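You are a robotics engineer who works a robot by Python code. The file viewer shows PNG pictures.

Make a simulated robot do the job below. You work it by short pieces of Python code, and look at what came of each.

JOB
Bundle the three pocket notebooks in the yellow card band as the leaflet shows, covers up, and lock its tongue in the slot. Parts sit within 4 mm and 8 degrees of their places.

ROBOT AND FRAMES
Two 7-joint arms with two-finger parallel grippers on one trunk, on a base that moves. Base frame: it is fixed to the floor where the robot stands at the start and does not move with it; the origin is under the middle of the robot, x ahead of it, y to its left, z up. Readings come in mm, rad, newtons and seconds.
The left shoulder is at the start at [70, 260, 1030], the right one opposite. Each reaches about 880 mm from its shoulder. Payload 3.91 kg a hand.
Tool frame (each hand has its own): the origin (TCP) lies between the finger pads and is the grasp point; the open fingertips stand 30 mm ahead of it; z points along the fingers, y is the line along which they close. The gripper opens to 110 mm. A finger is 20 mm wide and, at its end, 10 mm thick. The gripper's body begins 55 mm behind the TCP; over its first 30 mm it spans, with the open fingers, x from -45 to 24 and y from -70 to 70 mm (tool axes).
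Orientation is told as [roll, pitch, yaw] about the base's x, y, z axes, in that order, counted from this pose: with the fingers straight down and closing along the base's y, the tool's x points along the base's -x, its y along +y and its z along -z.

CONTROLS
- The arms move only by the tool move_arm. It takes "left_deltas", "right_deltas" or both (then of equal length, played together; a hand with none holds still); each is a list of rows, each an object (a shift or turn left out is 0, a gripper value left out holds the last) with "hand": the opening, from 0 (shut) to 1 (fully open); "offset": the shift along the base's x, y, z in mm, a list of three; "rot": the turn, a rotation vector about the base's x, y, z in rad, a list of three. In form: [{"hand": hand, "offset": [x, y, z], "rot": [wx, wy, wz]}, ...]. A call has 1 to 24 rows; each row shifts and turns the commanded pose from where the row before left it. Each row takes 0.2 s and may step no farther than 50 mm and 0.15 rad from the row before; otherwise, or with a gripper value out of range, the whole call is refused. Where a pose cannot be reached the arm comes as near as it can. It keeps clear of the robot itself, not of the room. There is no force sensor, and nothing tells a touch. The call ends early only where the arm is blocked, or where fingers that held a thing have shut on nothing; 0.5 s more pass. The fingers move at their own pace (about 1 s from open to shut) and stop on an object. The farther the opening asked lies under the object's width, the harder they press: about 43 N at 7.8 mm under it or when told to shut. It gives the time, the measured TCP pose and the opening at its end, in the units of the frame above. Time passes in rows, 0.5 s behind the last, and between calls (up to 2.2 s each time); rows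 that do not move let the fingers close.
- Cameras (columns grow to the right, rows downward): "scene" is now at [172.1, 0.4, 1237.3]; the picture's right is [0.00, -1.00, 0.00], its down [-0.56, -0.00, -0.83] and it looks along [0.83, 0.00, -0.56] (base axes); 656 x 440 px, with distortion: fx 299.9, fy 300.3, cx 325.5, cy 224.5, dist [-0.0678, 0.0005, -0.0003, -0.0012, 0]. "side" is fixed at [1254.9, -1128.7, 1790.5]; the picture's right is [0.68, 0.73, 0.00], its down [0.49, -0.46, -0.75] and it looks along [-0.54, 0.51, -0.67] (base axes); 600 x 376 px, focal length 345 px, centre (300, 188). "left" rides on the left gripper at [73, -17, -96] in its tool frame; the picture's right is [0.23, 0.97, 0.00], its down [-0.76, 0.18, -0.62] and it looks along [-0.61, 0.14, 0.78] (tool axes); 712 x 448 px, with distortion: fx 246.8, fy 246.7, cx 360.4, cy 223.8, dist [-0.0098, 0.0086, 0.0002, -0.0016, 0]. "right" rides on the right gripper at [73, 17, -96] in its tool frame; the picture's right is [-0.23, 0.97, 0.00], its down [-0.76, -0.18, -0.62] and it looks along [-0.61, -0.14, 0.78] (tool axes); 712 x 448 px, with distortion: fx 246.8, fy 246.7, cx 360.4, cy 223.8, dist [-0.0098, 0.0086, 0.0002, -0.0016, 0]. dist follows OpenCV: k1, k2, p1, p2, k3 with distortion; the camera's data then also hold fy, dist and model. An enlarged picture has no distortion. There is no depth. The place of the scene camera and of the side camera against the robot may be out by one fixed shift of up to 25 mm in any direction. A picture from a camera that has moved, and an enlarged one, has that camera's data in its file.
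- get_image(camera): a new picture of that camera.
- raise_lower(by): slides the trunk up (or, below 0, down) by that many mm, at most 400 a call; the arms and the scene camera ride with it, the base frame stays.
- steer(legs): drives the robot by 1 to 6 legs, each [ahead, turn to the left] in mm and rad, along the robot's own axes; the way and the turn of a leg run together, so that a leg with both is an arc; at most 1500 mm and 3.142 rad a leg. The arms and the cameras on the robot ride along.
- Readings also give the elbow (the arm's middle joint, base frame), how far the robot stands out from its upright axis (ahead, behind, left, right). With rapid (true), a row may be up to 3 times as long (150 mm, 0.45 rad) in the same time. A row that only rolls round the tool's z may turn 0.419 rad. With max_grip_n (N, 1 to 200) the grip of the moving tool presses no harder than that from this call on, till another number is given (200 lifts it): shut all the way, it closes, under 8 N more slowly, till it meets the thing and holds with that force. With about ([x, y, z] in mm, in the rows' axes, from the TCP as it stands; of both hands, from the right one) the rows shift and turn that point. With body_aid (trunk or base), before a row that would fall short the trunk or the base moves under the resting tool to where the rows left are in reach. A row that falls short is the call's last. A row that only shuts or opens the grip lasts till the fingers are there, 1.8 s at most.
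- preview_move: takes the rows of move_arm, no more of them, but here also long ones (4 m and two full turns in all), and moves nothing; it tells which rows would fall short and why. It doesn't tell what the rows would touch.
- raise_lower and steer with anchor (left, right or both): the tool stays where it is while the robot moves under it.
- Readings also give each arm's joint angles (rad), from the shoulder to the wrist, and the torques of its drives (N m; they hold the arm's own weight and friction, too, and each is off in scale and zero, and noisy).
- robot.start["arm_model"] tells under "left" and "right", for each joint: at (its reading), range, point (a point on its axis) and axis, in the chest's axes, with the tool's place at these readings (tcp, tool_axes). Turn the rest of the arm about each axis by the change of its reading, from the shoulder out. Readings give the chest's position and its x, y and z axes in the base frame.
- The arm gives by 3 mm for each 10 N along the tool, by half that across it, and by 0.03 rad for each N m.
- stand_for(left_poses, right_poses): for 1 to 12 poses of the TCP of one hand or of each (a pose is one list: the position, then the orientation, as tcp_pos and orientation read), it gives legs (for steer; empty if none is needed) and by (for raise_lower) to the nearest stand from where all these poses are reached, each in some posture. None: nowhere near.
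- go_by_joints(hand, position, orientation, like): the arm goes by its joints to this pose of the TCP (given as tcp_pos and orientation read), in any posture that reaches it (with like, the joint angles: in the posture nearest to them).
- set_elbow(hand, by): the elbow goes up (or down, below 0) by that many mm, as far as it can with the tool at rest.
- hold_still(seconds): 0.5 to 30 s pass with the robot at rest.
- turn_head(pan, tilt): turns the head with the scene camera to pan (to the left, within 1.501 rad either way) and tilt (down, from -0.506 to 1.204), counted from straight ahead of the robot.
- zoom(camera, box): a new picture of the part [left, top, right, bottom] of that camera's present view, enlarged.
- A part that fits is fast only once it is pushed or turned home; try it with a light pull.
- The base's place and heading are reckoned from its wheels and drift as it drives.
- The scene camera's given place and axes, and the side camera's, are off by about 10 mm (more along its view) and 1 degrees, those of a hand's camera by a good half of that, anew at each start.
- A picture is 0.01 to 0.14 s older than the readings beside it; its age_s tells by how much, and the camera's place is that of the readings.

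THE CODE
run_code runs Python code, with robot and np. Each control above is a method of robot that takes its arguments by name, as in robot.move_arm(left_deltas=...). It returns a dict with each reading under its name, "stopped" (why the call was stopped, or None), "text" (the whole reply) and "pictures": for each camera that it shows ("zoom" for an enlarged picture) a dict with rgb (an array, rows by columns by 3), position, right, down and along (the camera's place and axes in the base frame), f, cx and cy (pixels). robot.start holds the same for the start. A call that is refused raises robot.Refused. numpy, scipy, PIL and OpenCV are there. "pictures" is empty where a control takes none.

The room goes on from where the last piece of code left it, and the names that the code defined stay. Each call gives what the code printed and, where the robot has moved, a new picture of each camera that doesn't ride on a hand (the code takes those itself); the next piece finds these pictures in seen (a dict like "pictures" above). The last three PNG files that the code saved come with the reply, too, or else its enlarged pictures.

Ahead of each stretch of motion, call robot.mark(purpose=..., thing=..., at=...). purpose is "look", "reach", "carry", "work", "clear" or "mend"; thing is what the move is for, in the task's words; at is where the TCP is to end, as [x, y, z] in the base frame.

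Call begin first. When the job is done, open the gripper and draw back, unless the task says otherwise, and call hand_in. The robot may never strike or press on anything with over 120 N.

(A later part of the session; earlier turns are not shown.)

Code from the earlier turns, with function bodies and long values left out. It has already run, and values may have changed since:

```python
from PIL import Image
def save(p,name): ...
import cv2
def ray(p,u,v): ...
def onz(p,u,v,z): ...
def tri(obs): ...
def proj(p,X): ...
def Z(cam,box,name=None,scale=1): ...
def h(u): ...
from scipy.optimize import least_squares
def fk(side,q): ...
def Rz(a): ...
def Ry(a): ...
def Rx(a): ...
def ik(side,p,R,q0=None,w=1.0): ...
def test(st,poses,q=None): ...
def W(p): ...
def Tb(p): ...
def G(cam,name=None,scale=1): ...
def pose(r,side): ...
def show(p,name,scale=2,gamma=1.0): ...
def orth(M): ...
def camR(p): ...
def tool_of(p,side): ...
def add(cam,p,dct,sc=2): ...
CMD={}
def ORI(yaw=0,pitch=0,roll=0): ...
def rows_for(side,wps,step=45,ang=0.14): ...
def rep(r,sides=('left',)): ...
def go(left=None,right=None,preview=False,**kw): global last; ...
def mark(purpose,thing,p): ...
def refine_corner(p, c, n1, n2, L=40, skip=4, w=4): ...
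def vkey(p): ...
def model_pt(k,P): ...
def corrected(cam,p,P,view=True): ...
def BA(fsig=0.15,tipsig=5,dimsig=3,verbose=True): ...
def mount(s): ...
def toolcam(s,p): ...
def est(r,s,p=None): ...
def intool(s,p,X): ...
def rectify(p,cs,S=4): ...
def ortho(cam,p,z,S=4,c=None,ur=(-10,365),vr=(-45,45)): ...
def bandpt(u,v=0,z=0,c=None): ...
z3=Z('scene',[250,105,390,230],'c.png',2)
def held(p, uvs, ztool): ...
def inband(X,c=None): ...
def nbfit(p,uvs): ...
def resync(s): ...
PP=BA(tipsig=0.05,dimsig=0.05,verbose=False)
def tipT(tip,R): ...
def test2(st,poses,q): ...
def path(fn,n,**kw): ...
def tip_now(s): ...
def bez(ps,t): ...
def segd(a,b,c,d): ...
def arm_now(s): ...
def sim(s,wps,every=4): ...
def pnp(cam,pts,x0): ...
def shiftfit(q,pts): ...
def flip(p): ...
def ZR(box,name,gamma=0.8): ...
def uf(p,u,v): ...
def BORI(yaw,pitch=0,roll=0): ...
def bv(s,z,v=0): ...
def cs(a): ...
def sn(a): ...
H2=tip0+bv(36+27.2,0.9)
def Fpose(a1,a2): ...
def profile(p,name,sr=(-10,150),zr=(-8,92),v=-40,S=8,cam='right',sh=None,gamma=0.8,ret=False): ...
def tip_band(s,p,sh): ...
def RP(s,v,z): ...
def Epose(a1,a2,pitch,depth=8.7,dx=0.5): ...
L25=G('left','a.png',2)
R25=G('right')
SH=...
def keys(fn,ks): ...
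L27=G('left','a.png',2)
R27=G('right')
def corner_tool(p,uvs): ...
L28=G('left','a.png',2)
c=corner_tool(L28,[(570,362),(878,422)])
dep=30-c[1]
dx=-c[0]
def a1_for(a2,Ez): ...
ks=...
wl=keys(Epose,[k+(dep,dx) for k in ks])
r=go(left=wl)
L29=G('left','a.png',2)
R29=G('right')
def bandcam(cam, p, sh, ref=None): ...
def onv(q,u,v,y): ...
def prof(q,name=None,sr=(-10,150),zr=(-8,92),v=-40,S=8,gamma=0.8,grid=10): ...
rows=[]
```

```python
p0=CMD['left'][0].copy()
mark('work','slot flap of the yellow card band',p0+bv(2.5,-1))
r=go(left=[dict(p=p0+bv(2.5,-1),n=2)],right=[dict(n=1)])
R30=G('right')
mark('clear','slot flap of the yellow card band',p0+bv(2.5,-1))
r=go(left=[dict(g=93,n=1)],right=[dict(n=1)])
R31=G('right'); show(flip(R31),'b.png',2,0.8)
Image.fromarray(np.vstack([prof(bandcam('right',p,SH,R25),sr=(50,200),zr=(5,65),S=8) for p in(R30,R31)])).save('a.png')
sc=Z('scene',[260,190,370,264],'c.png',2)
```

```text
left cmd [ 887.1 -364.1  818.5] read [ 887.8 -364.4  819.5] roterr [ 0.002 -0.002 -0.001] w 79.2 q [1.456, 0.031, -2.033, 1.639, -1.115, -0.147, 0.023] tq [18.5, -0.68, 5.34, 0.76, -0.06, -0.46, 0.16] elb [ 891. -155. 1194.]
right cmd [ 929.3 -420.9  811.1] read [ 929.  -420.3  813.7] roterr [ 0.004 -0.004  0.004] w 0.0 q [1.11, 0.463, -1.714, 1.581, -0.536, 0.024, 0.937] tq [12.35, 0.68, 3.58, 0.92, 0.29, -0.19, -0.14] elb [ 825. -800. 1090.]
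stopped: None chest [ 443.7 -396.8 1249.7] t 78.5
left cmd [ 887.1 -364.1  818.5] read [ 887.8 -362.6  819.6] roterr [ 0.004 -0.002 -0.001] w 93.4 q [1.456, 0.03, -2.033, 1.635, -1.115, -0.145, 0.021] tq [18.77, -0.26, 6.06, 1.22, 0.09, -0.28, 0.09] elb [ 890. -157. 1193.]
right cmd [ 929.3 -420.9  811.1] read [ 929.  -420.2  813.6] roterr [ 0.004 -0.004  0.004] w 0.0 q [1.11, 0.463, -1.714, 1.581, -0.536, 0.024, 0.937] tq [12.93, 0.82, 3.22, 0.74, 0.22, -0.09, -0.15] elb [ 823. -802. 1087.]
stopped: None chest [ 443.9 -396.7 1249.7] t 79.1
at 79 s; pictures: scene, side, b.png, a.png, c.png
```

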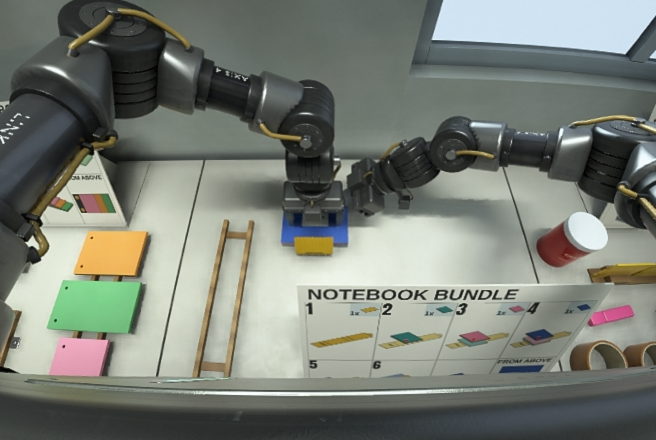

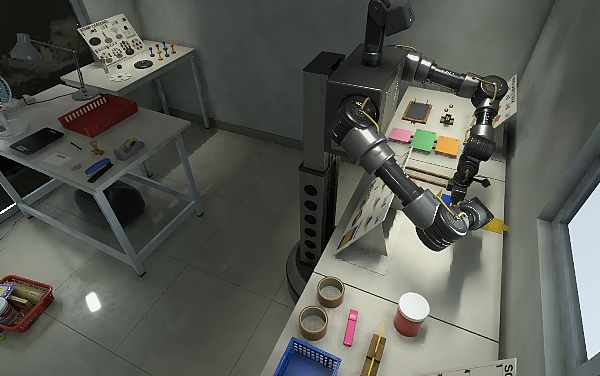

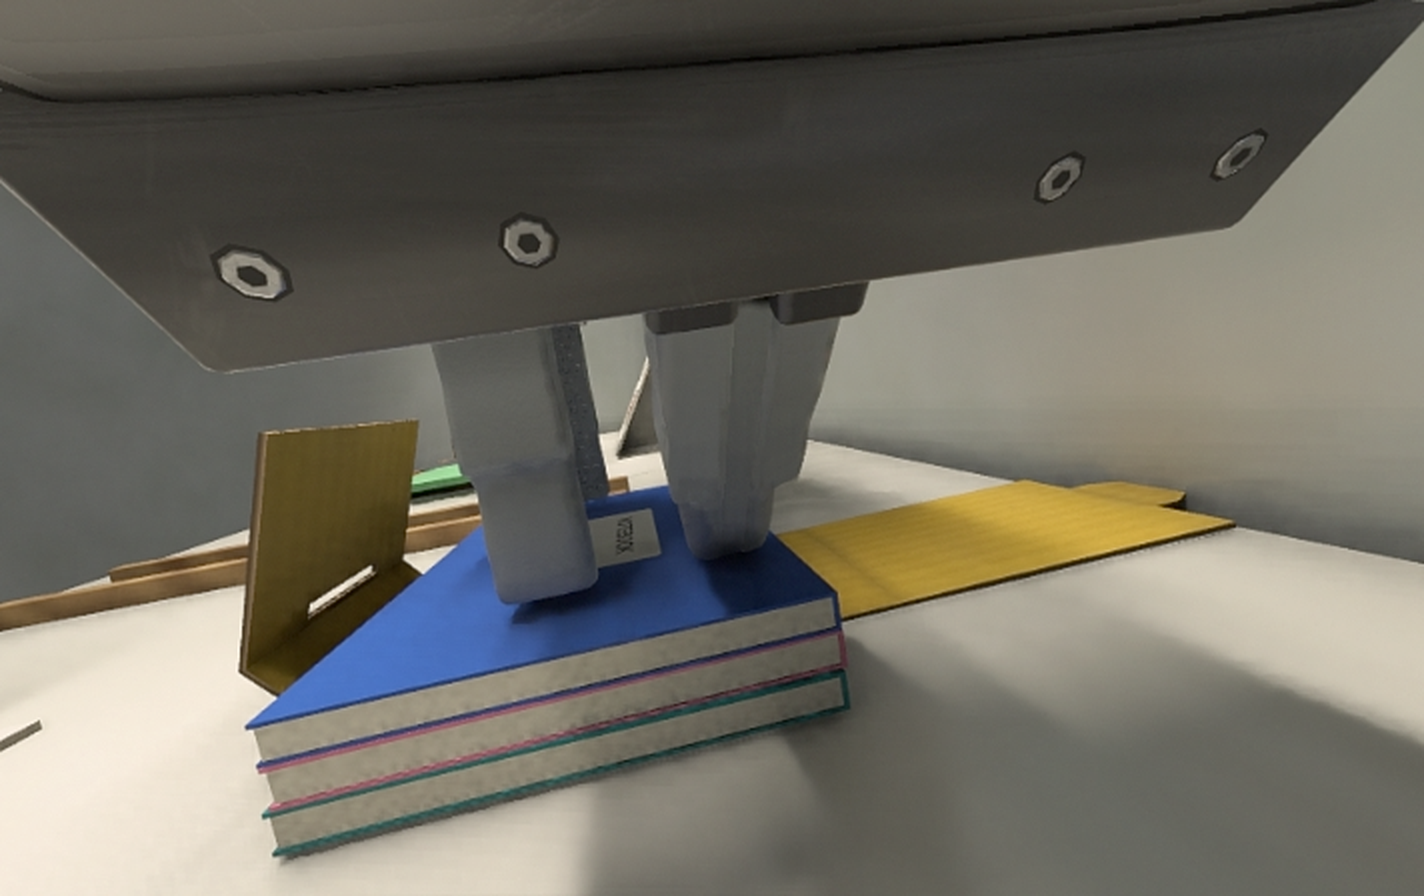

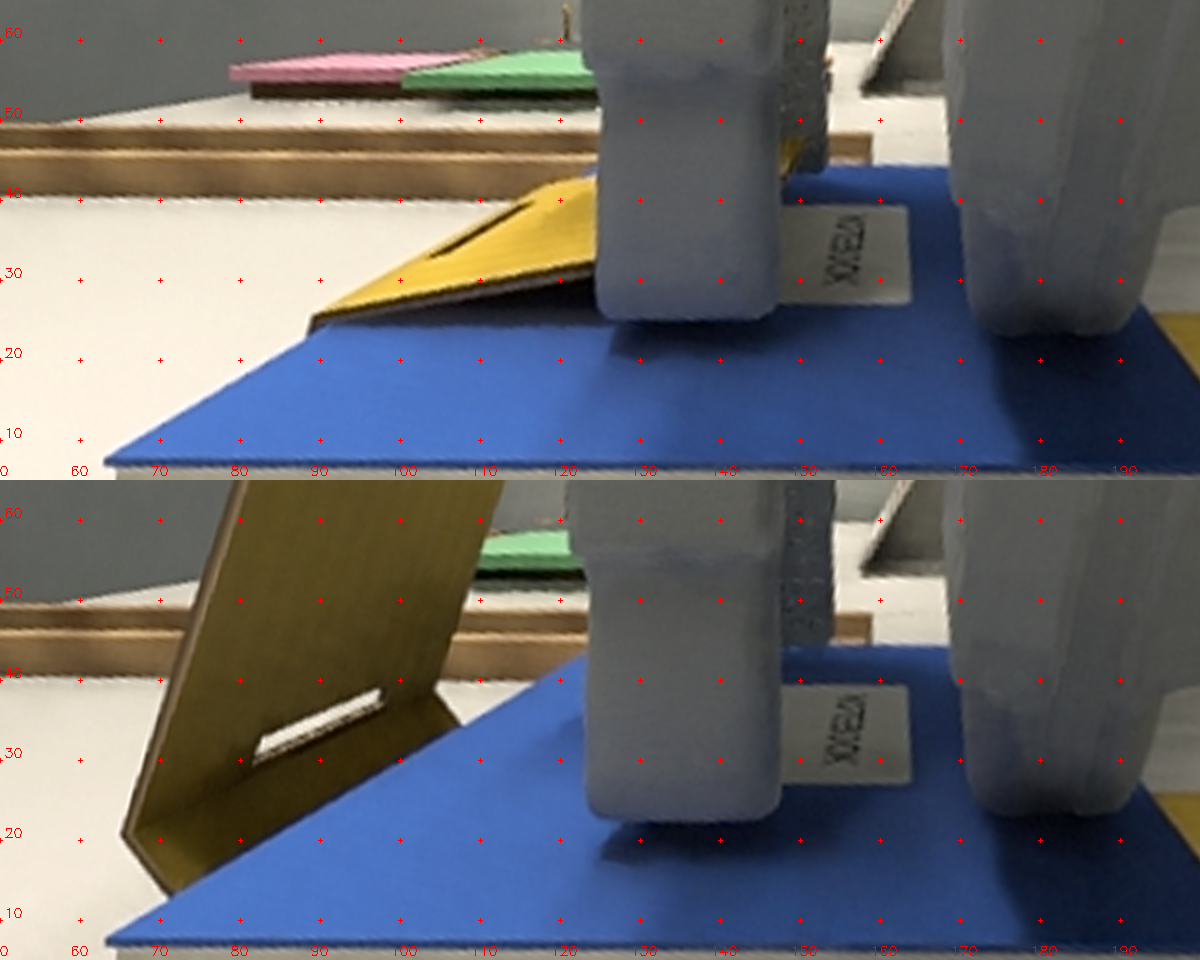

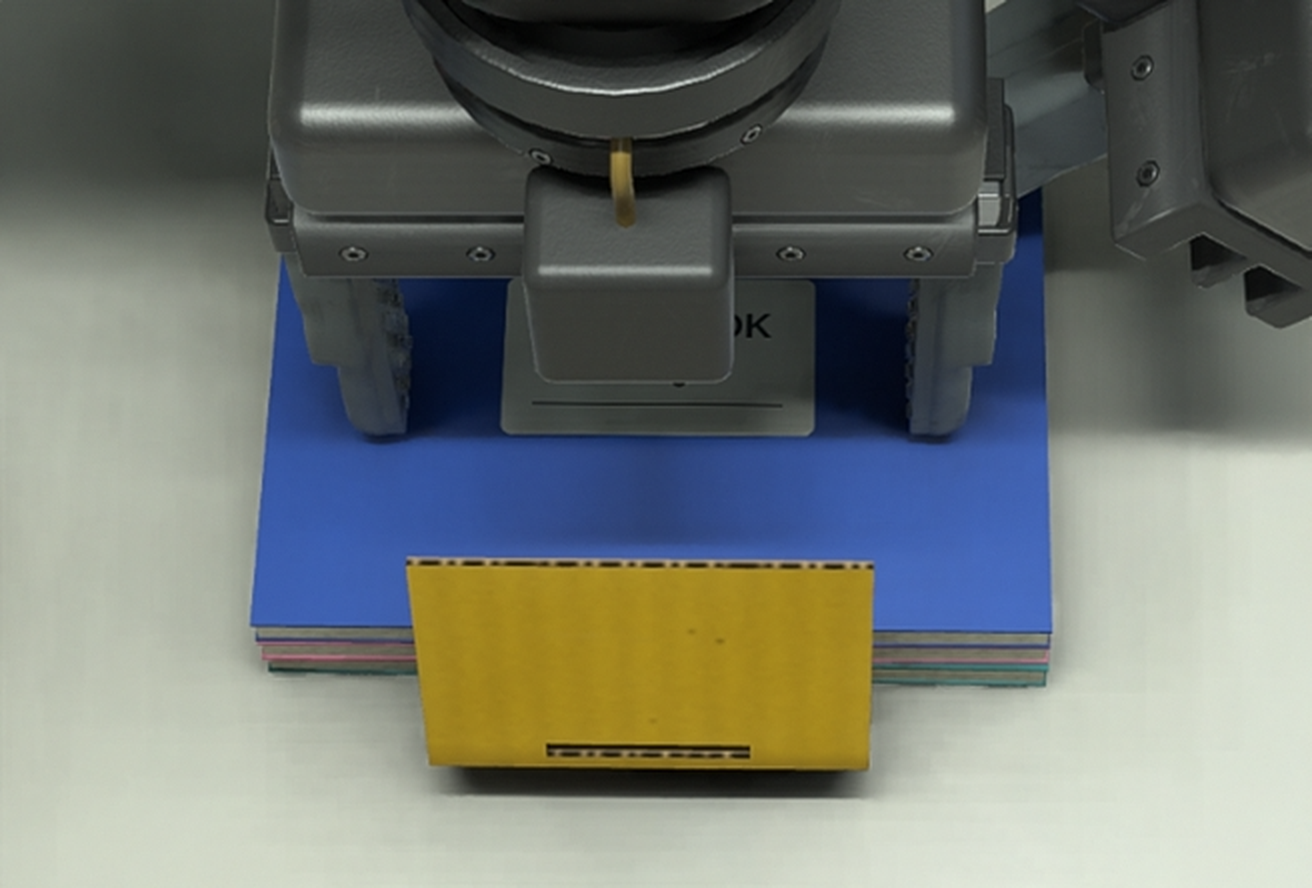

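```python
q=corrected('scene',z3,PP); 
for zz in(895,905,920): print('camera housing',onz(q,h(946),h(115),zz)-[893.7,-363.8,810.7])
def LP(s,v,z): return H2+bv(s-82.7,z+0.9,v)
tl=tip_now('left'); te=LP(243.5,0,9)
wl=path(lambda t:(bez([tl,LP(137,25,55),LP(190,75,60),LP(245,20,60),te],t),BORI(180)),9)
go(left=wl,preview=True)
mark('reach','top panel of the yellow card band',LP(243.5,0,28))
r=go(left=wl,right=[dict(n=1)])
L32=G('left','a.png',2); est(r,'left',L32)
R32=G('right'); show(flip(R32),'b.png',2,0.8)
prof(bandcam('right',R32,SH,R25),'c.png',sr=(180,360),zr=(-10,70),S=7);
```

```text
camera housing [  42.867 -104.459   84.3  ]
camera housing [  32.636 -102.798   94.3  ]
camera housing [  17.289 -100.306  109.3  ]
9 rows: every row is in reach
left cmd [ 992.  -366.   800.5] read [ 992.7 -366.7  800.7] roterr [ 0.004 -0.001 -0.001] w 93.4 q [1.435, -0.063, -2.103, 1.129, -1.042, 0.089, -0.326] tq [21.3, -0.12, 5.19, -0.17, 0.09, -0.24, 0.12] elb [ 887. -191. 1184.]
right cmd [ 929.3 -420.9  811.1] read [ 929.  -420.2  813.6] roterr [ 0.006 -0.003  0.004] w 0.0 q [1.119, 0.461, -1.728, 1.583, -0.525, 0.026, 0.946] tq [12.57, 0.57, 3.61, 0.75, 0.37, -0.13, -0.21] elb [ 827. -800. 1090.]
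stopped: None chest [ 443.6 -397.3 1249.9] t 81.4
 fk [ 992.5 -365.9  801.9] [ 0.004 -0.     0.001]
 cam [ 993.3 -366.3  801.8] [ 0.002 -0.001  0.   ]
at 81 s; pictures: scene, side, a.png, b.png, c.png
```

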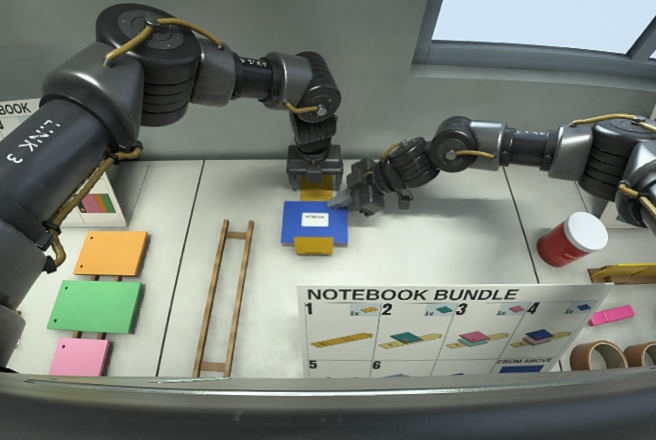

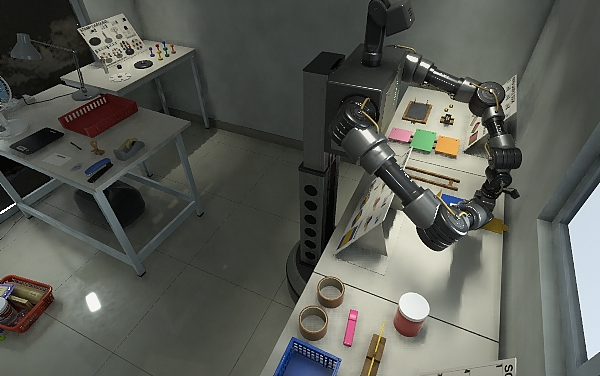

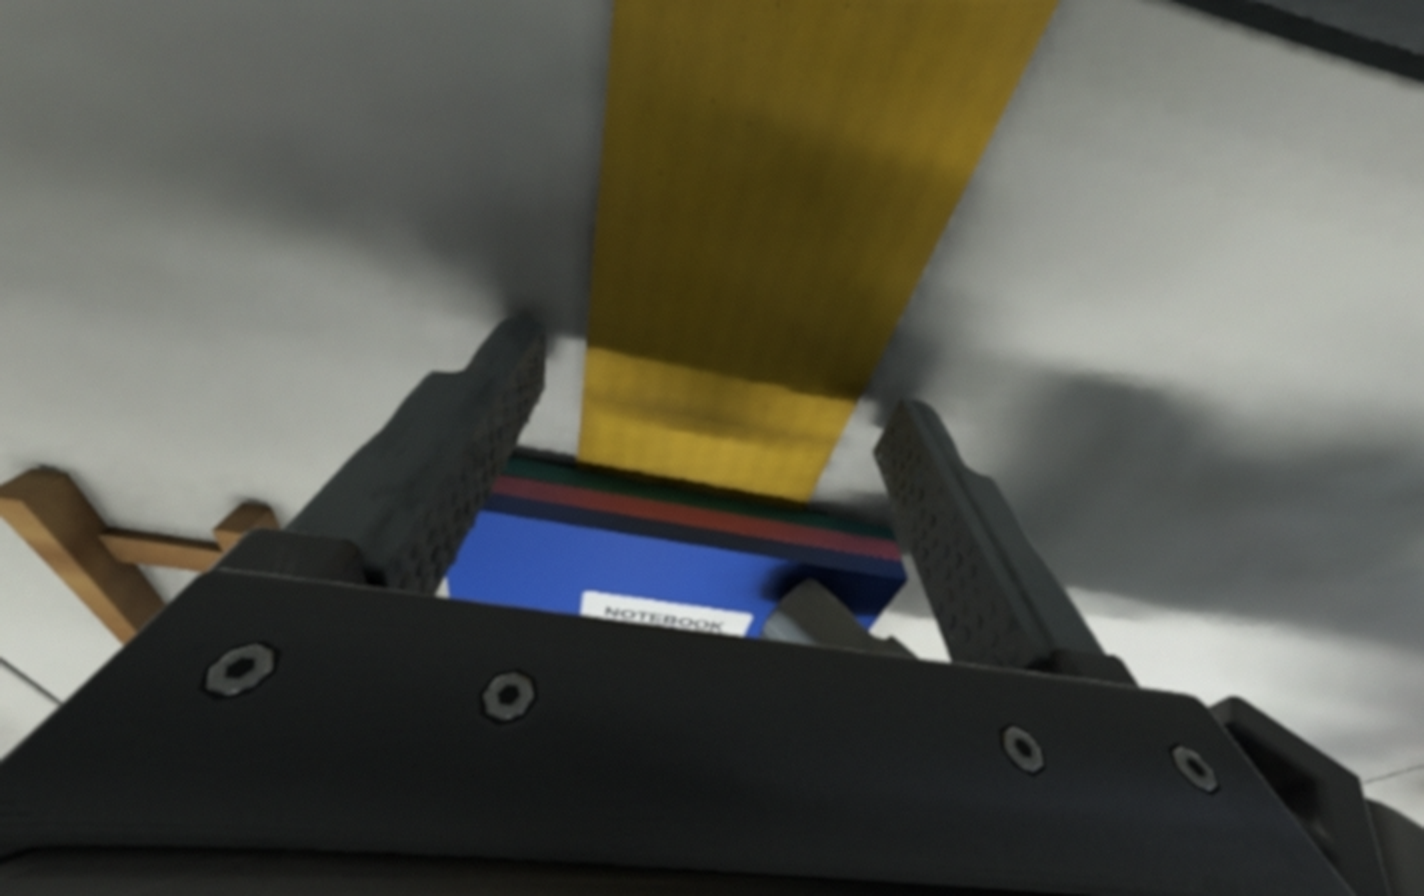

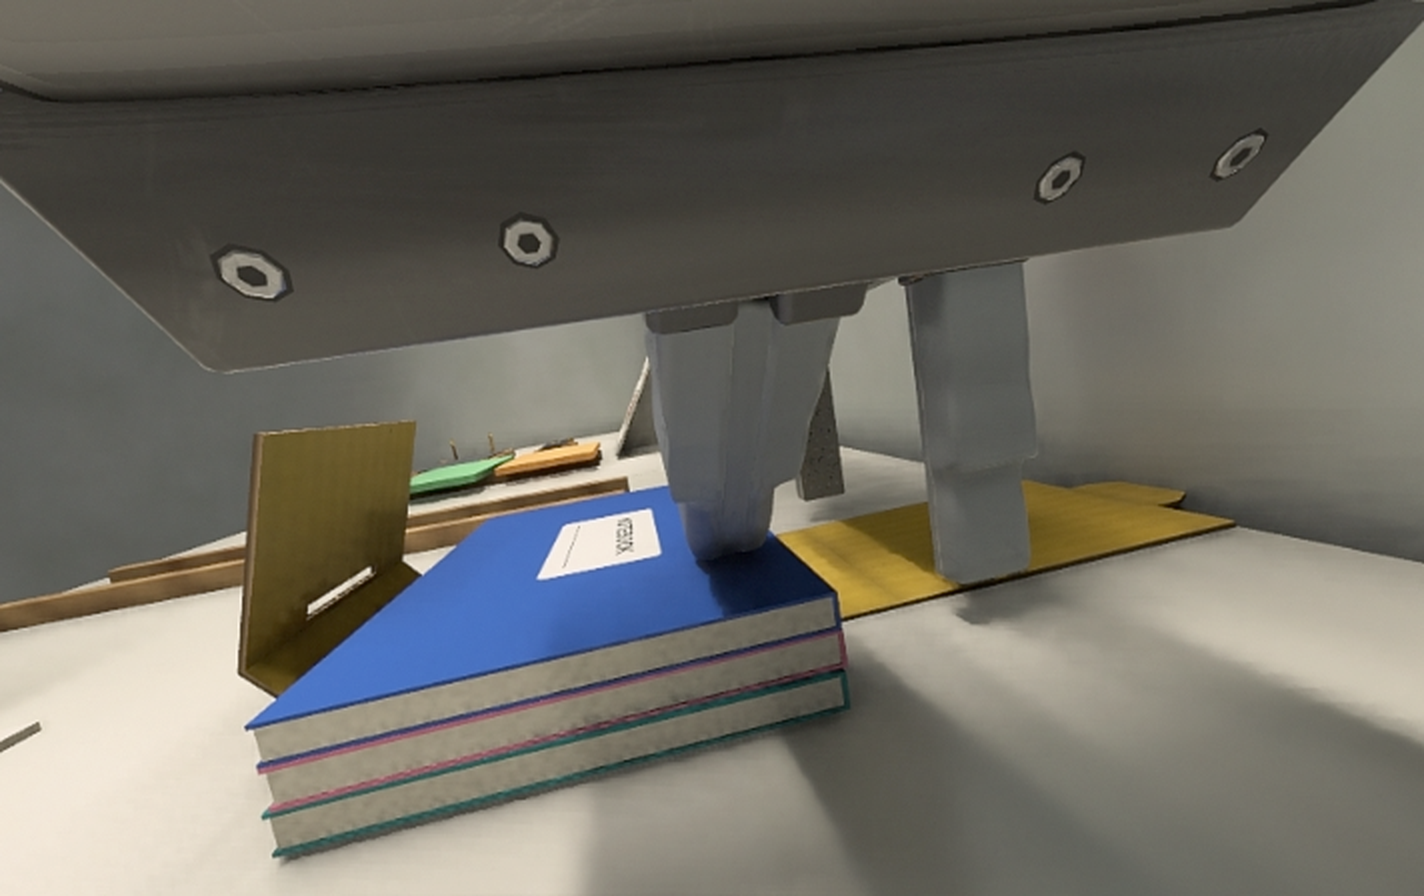

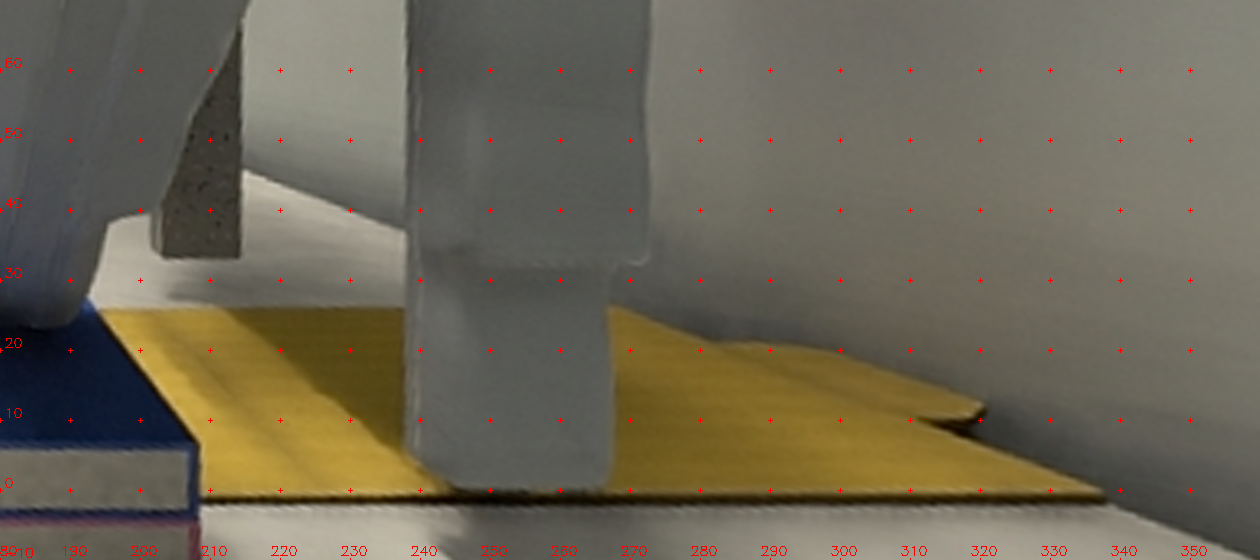

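```python
tc=toolcam('left',L32); E=[onz(tc,h(u),h(v),39.3) for u,v in[(614,0),(578,461),(1059,0),(808,503)]]; print(np.round(E,1))
yoff=np.mean([np.interp(0,[E[i+1][0],E[i][0]],[E[i+1][1],E[i][1]]) for i in(0,2)]); print(yoff); assert abs(yoff)<3
p0=CMD['left'][0].copy(); p1=p0+bv(0,-12.8,-yoff+0.2)
mark('reach','top panel of the yellow card band',p1)
r=go(left=[dict(p=p1+[0,0,4],n=1),dict(p=p1,n=2)])
r=go(left=[dict(g=70,n=1)],max_grip_n=14)
assert 77<r['left_gripper_width']<81
L33=G('left')
mark('mend','yellow card band',p1+bv(-2.8,2.2))
r=go(left=[dict(p=p1+bv(-0.5,2.2),n=1),dict(p=p1+bv(-2.8,2.2),n=4)],right=[dict(n=1)])
L34=G('left','a.png',2); est(r,'left',L34)
R34=G('right'); show(flip(R34),'b.png',2,0.8)
rows=[]
for p in(R25,R32,R34):
    q=bandcam('right',p,SH,R25)
    rows.append(np.hstack([prof(q,sr=(80,110),zr=(-4,28),v=-74.2,S=10,grid=5),prof(q,sr=(180,210),zr=(-4,28),v=-74.2,S=10,grid=5),prof(q,sr=(310,350),zr=(-16,16),v=-40,S=10,grid=5),prof(q,sr=(325,365),zr=(-16,16),v=-11.5,S=10,grid=5)]))
Image.fromarray(np.vstack(rows)).save('c.png')
```

```text
[[ 72.7 -38.4  39.3]
 [-41.8 -39.   39.3]
 [ 91.6  41.5  39.3]
 [-42.6  40.2  39.3]]
0.9328565722909588
left cmd [ 992.  -366.7  787.7] read [ 992.7 -366.7  791.2] roterr [ 0.002 -0.002 -0.001] w 93.3 q [1.412, -0.072, -2.114, 1.101, -1.026, 0.084, -0.339] tq [19.58, -1.02, 4.53, -0.54, 0.18, -0.26, 0.01] elb [ 880. -194. 1176.]
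stopped: None chest [ 443.3 -396.9 1249.9] t 82.2
left cmd [ 992.  -366.7  787.7] read [ 992.8 -366.6  791.1] roterr [ 0.001 -0.004 -0.001] w 79.0 q [1.412, -0.07, -2.112, 1.103, -1.025, 0.084, -0.339] tq [19.48, -1.07, 4.67, -0.09, 0.09, -0.06, 0.02] elb [ 885. -195. 1172.]
stopped: None chest [ 443.3 -396.9 1249.8] t 83.8
left cmd [ 989.2 -366.7  789.9] read [ 991.1 -366.   791.3] roterr [-0.001 -0.01   0.001] w 79.0 q [1.415, -0.065, -2.108, 1.119, -1.026, 0.07, -0.328] tq [19.46, -1.73, 4.92, 1.82, -0.54, 0.67, 0.01] elb [ 884. -188. 1176.]
right cmd [ 929.3 -420.9  811.1] read [ 929.  -420.1  813.6] roterr [0.005 0.001 0.007] w 0.0 q [1.119, 0.461, -1.728, 1.581, -0.527, 0.03, 0.944] tq [13.05, 1.41, 3.73, -0.29, 0.36, -0.36, -0.17] elb [ 827. -800. 1090.]
stopped: None chest [ 443.7 -396.9 1249.8] t 85.0
 fk [ 991.3 -366.5  791.7] [ 0.    -0.008  0.003]
 cam [ 992.7 -365.7  790.4] [-0.    -0.008  0.002]
at 85 s; pictures: scene, side, a.png, b.png, c.png
```

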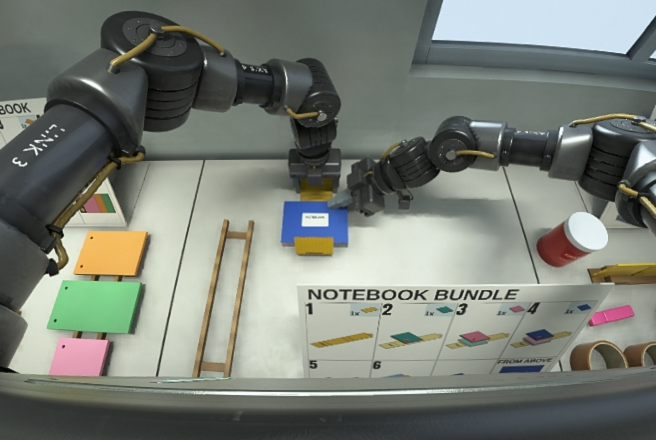

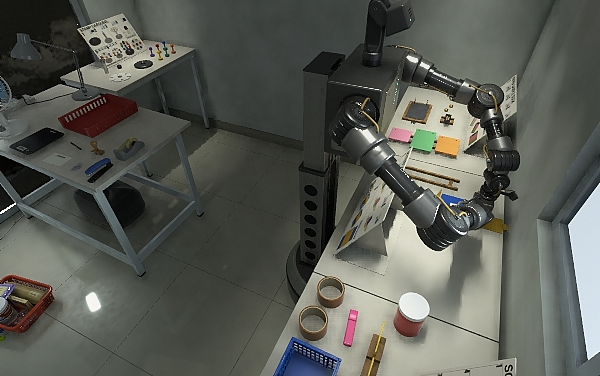

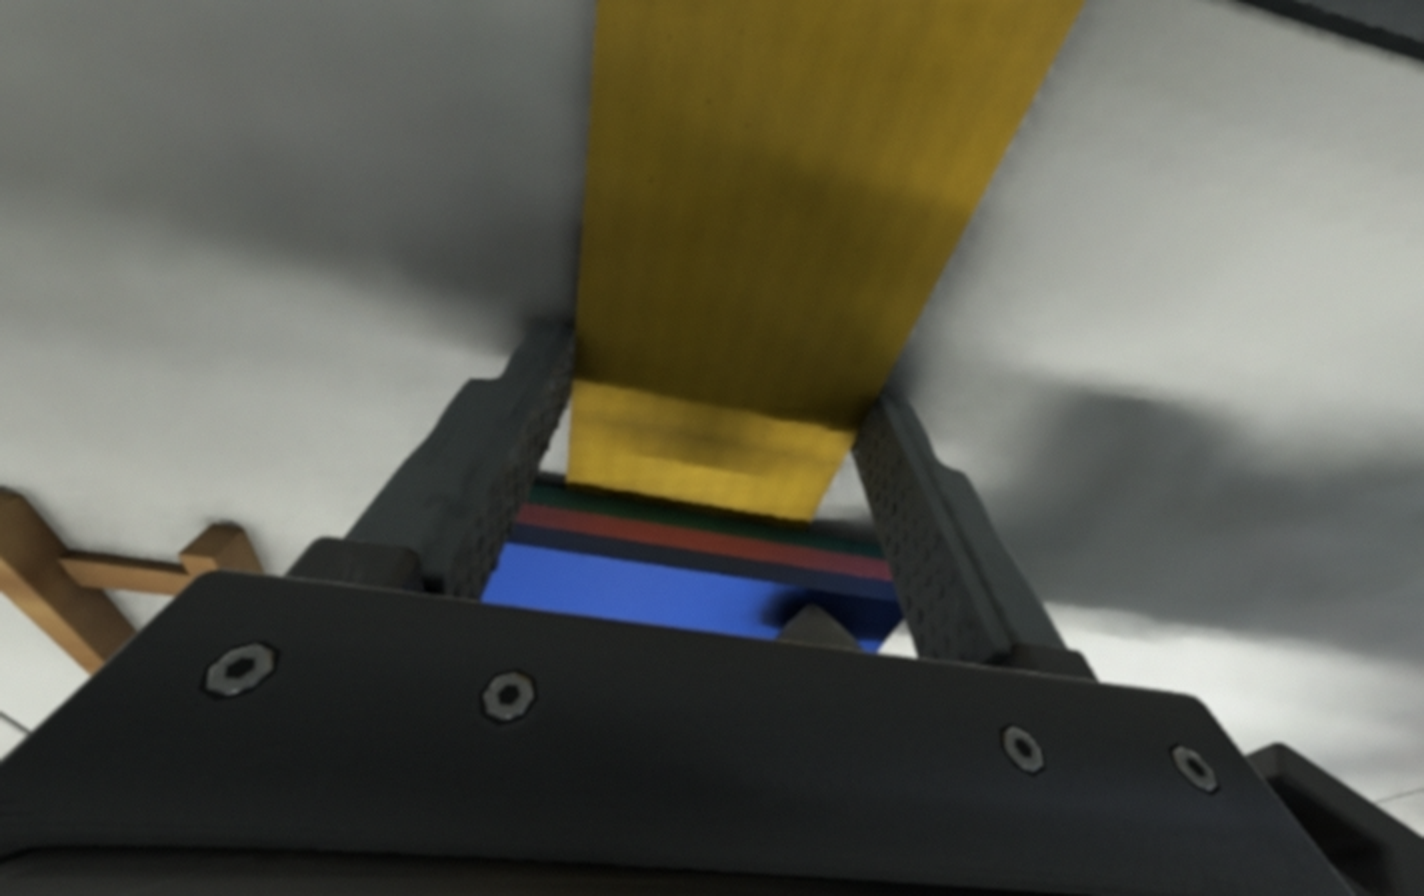

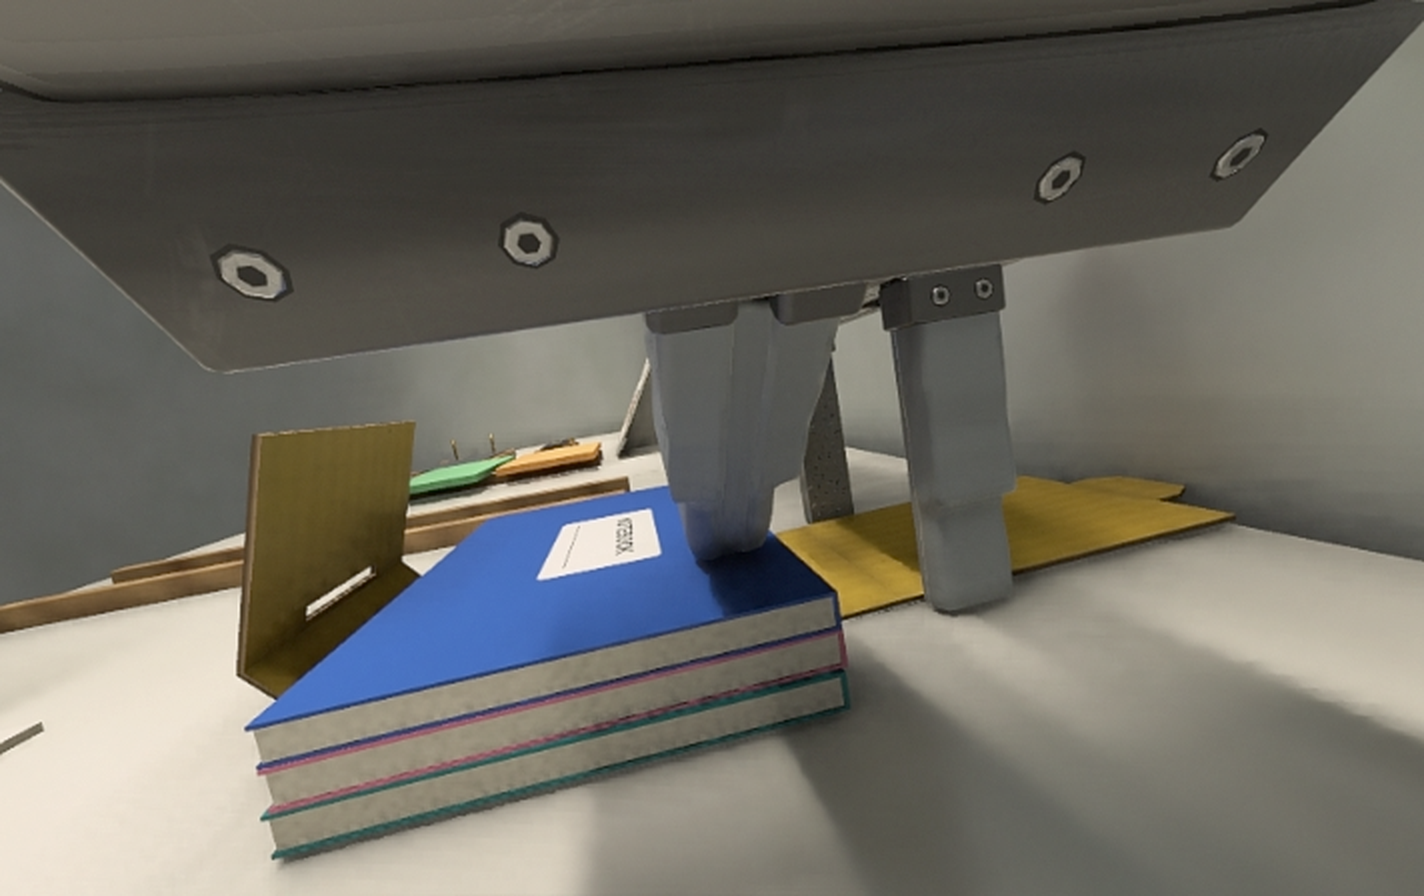

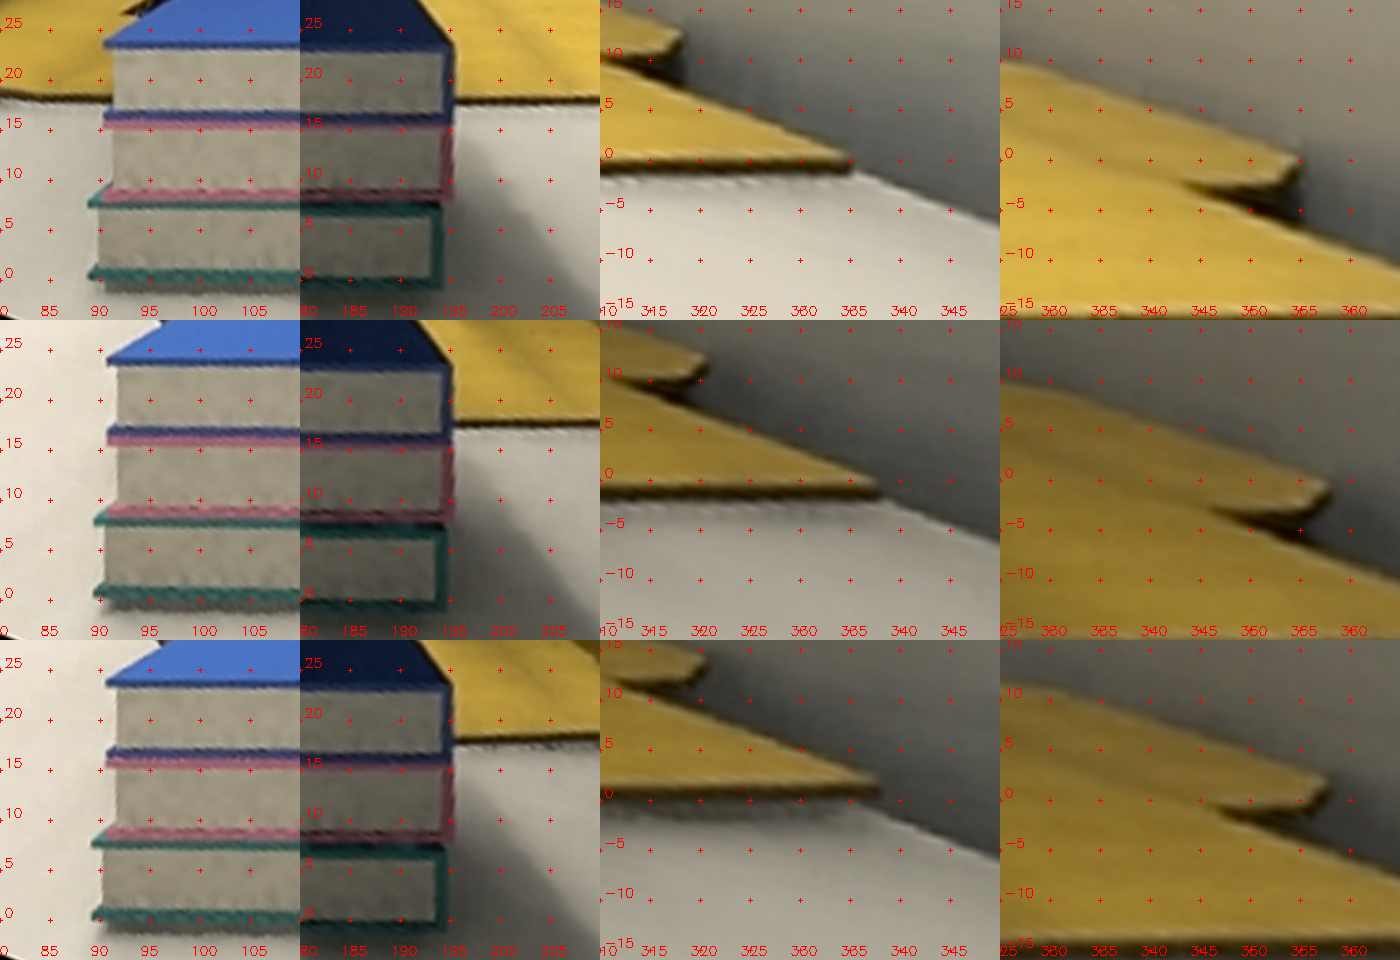

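```python
p1=CMD['left'][0].copy()
mark('mend','yellow card band',p1+bv(-2.5,-0.3))
r=go(left=[dict(p=p1+bv(-2.5,-0.3),n=4)],right=[dict(n=1)])
R35=G('right'); show(flip(R35),'b.png',2,0.8)
def cmp(ps,name):
    rows=[]
    for p in ps:
        q=bandcam('right',p,SH,R25)
        rows.append(np.hstack([prof(q,sr=(80,110),zr=(-4,28),v=-74.2,S=10,grid=5),prof(q,sr=(180,210),zr=(-4,28),v=-74.2,S=10,grid=5),prof(q,sr=(310,350),zr=(-16,16),v=-40,S=10,grid=5),prof(q,sr=(50,90),zr=(8,40),v=-40,S=10,grid=5)]))
    Image.fromarray(np.vstack(rows)).save(name)
cmp((R25,R34,R35),'c.png')
```

```text
left cmd [ 986.7 -366.6  789.6] read [ 989.  -365.6  789.6] roterr [-0.001 -0.01   0.004] w 79.0 q [1.415, -0.059, -2.105, 1.133, -1.025, 0.059, -0.321] tq [17.38, -1.45, 4.89, 1.73, -0.54, 0.81, -0.1] elb [ 884. -189. 1176.]
right cmd [ 929.3 -420.9  811.1] read [ 928.9 -420.2  813.6] roterr [0.005 0.001 0.007] w 0.0 q [1.119, 0.461, -1.728, 1.581, -0.527, 0.031, 0.946] tq [13.15, 0.9, 3.93, -0.31, 0.39, -0.49, -0.15] elb [ 827. -800. 1090.]
stopped: None chest [ 443.8 -397.  1249.8] t 86.1
at 86 s; pictures: scene, side, b.png, c.png
```

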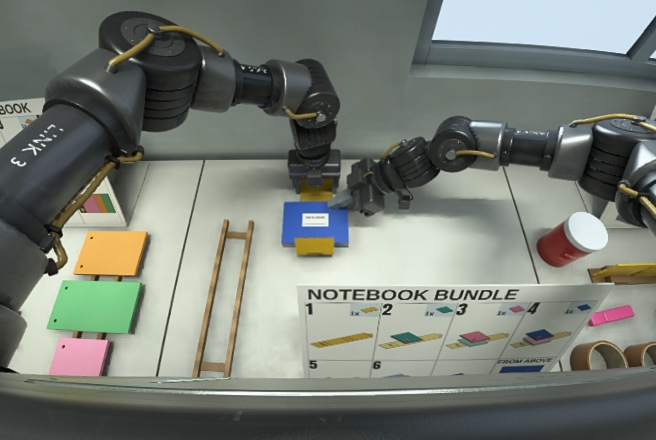

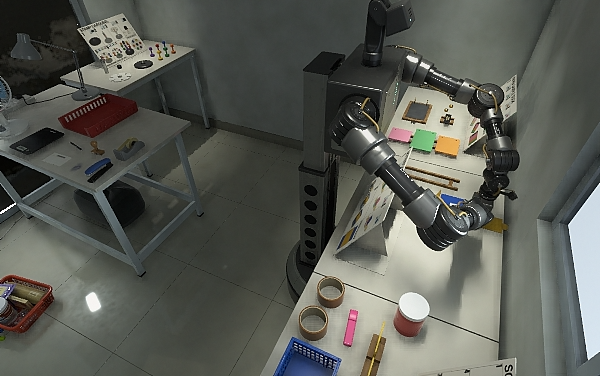

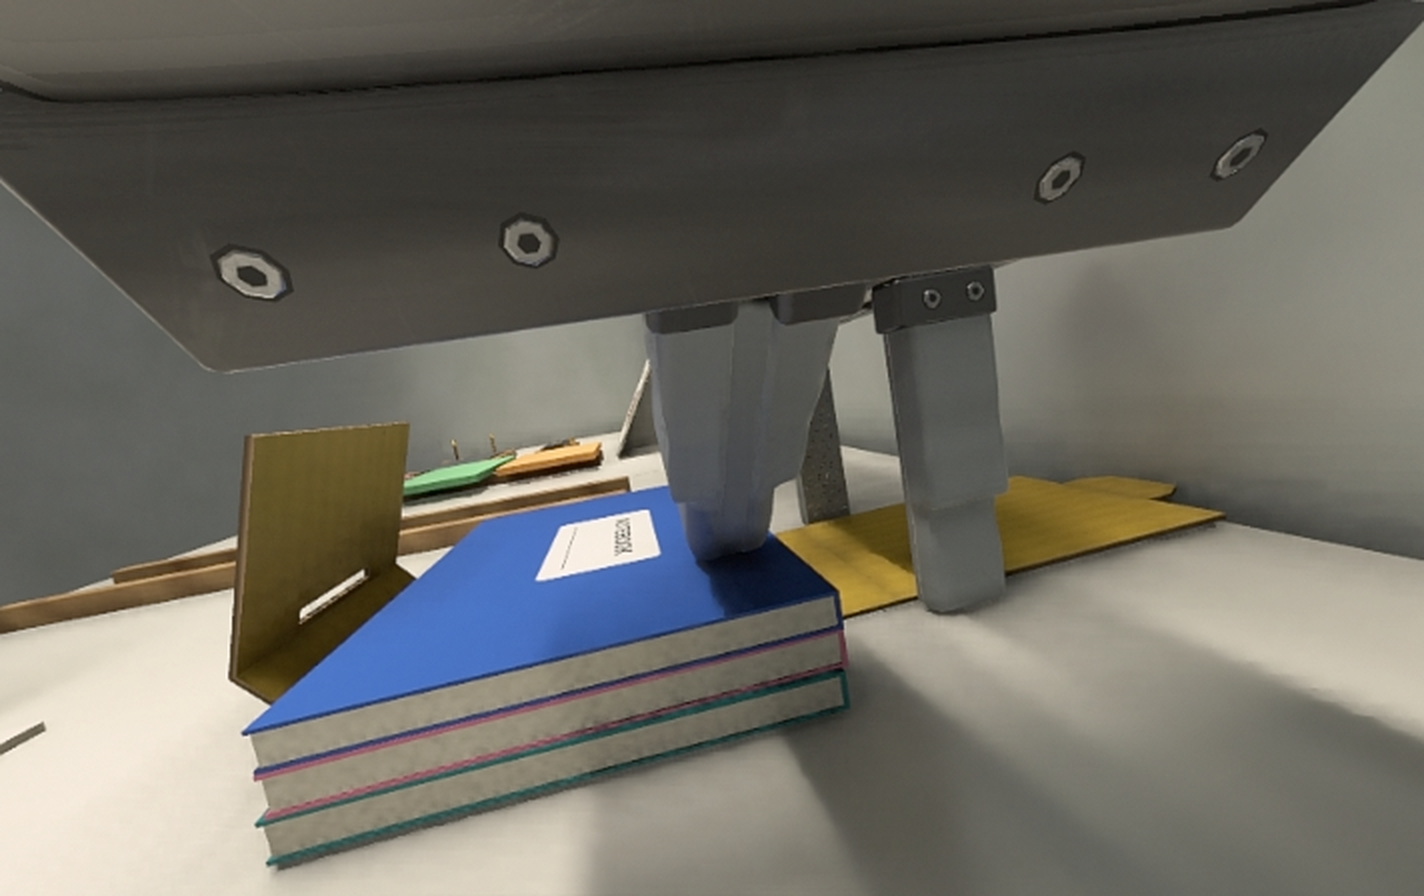

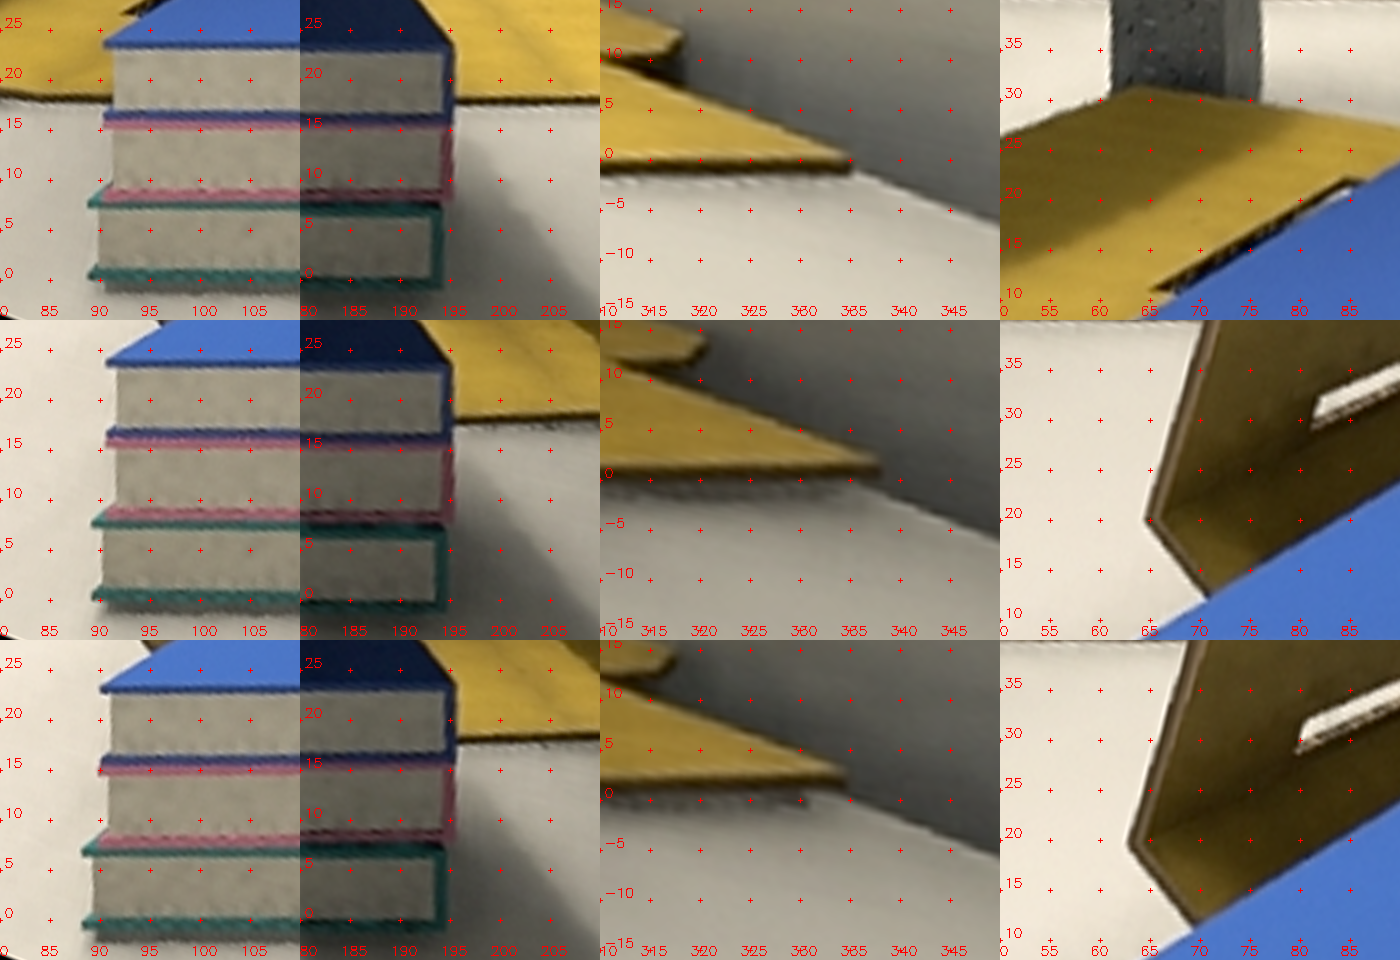

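```python
S35=Z('scene',[260,186,370,260],'a.png',2)
L35=G('left'); zl=Z('left',[220,190,480,345],'b.png',2); show(zl,'b.png',2,0.6)
```

```text
at 86 s; pictures: a.png, b.png
```

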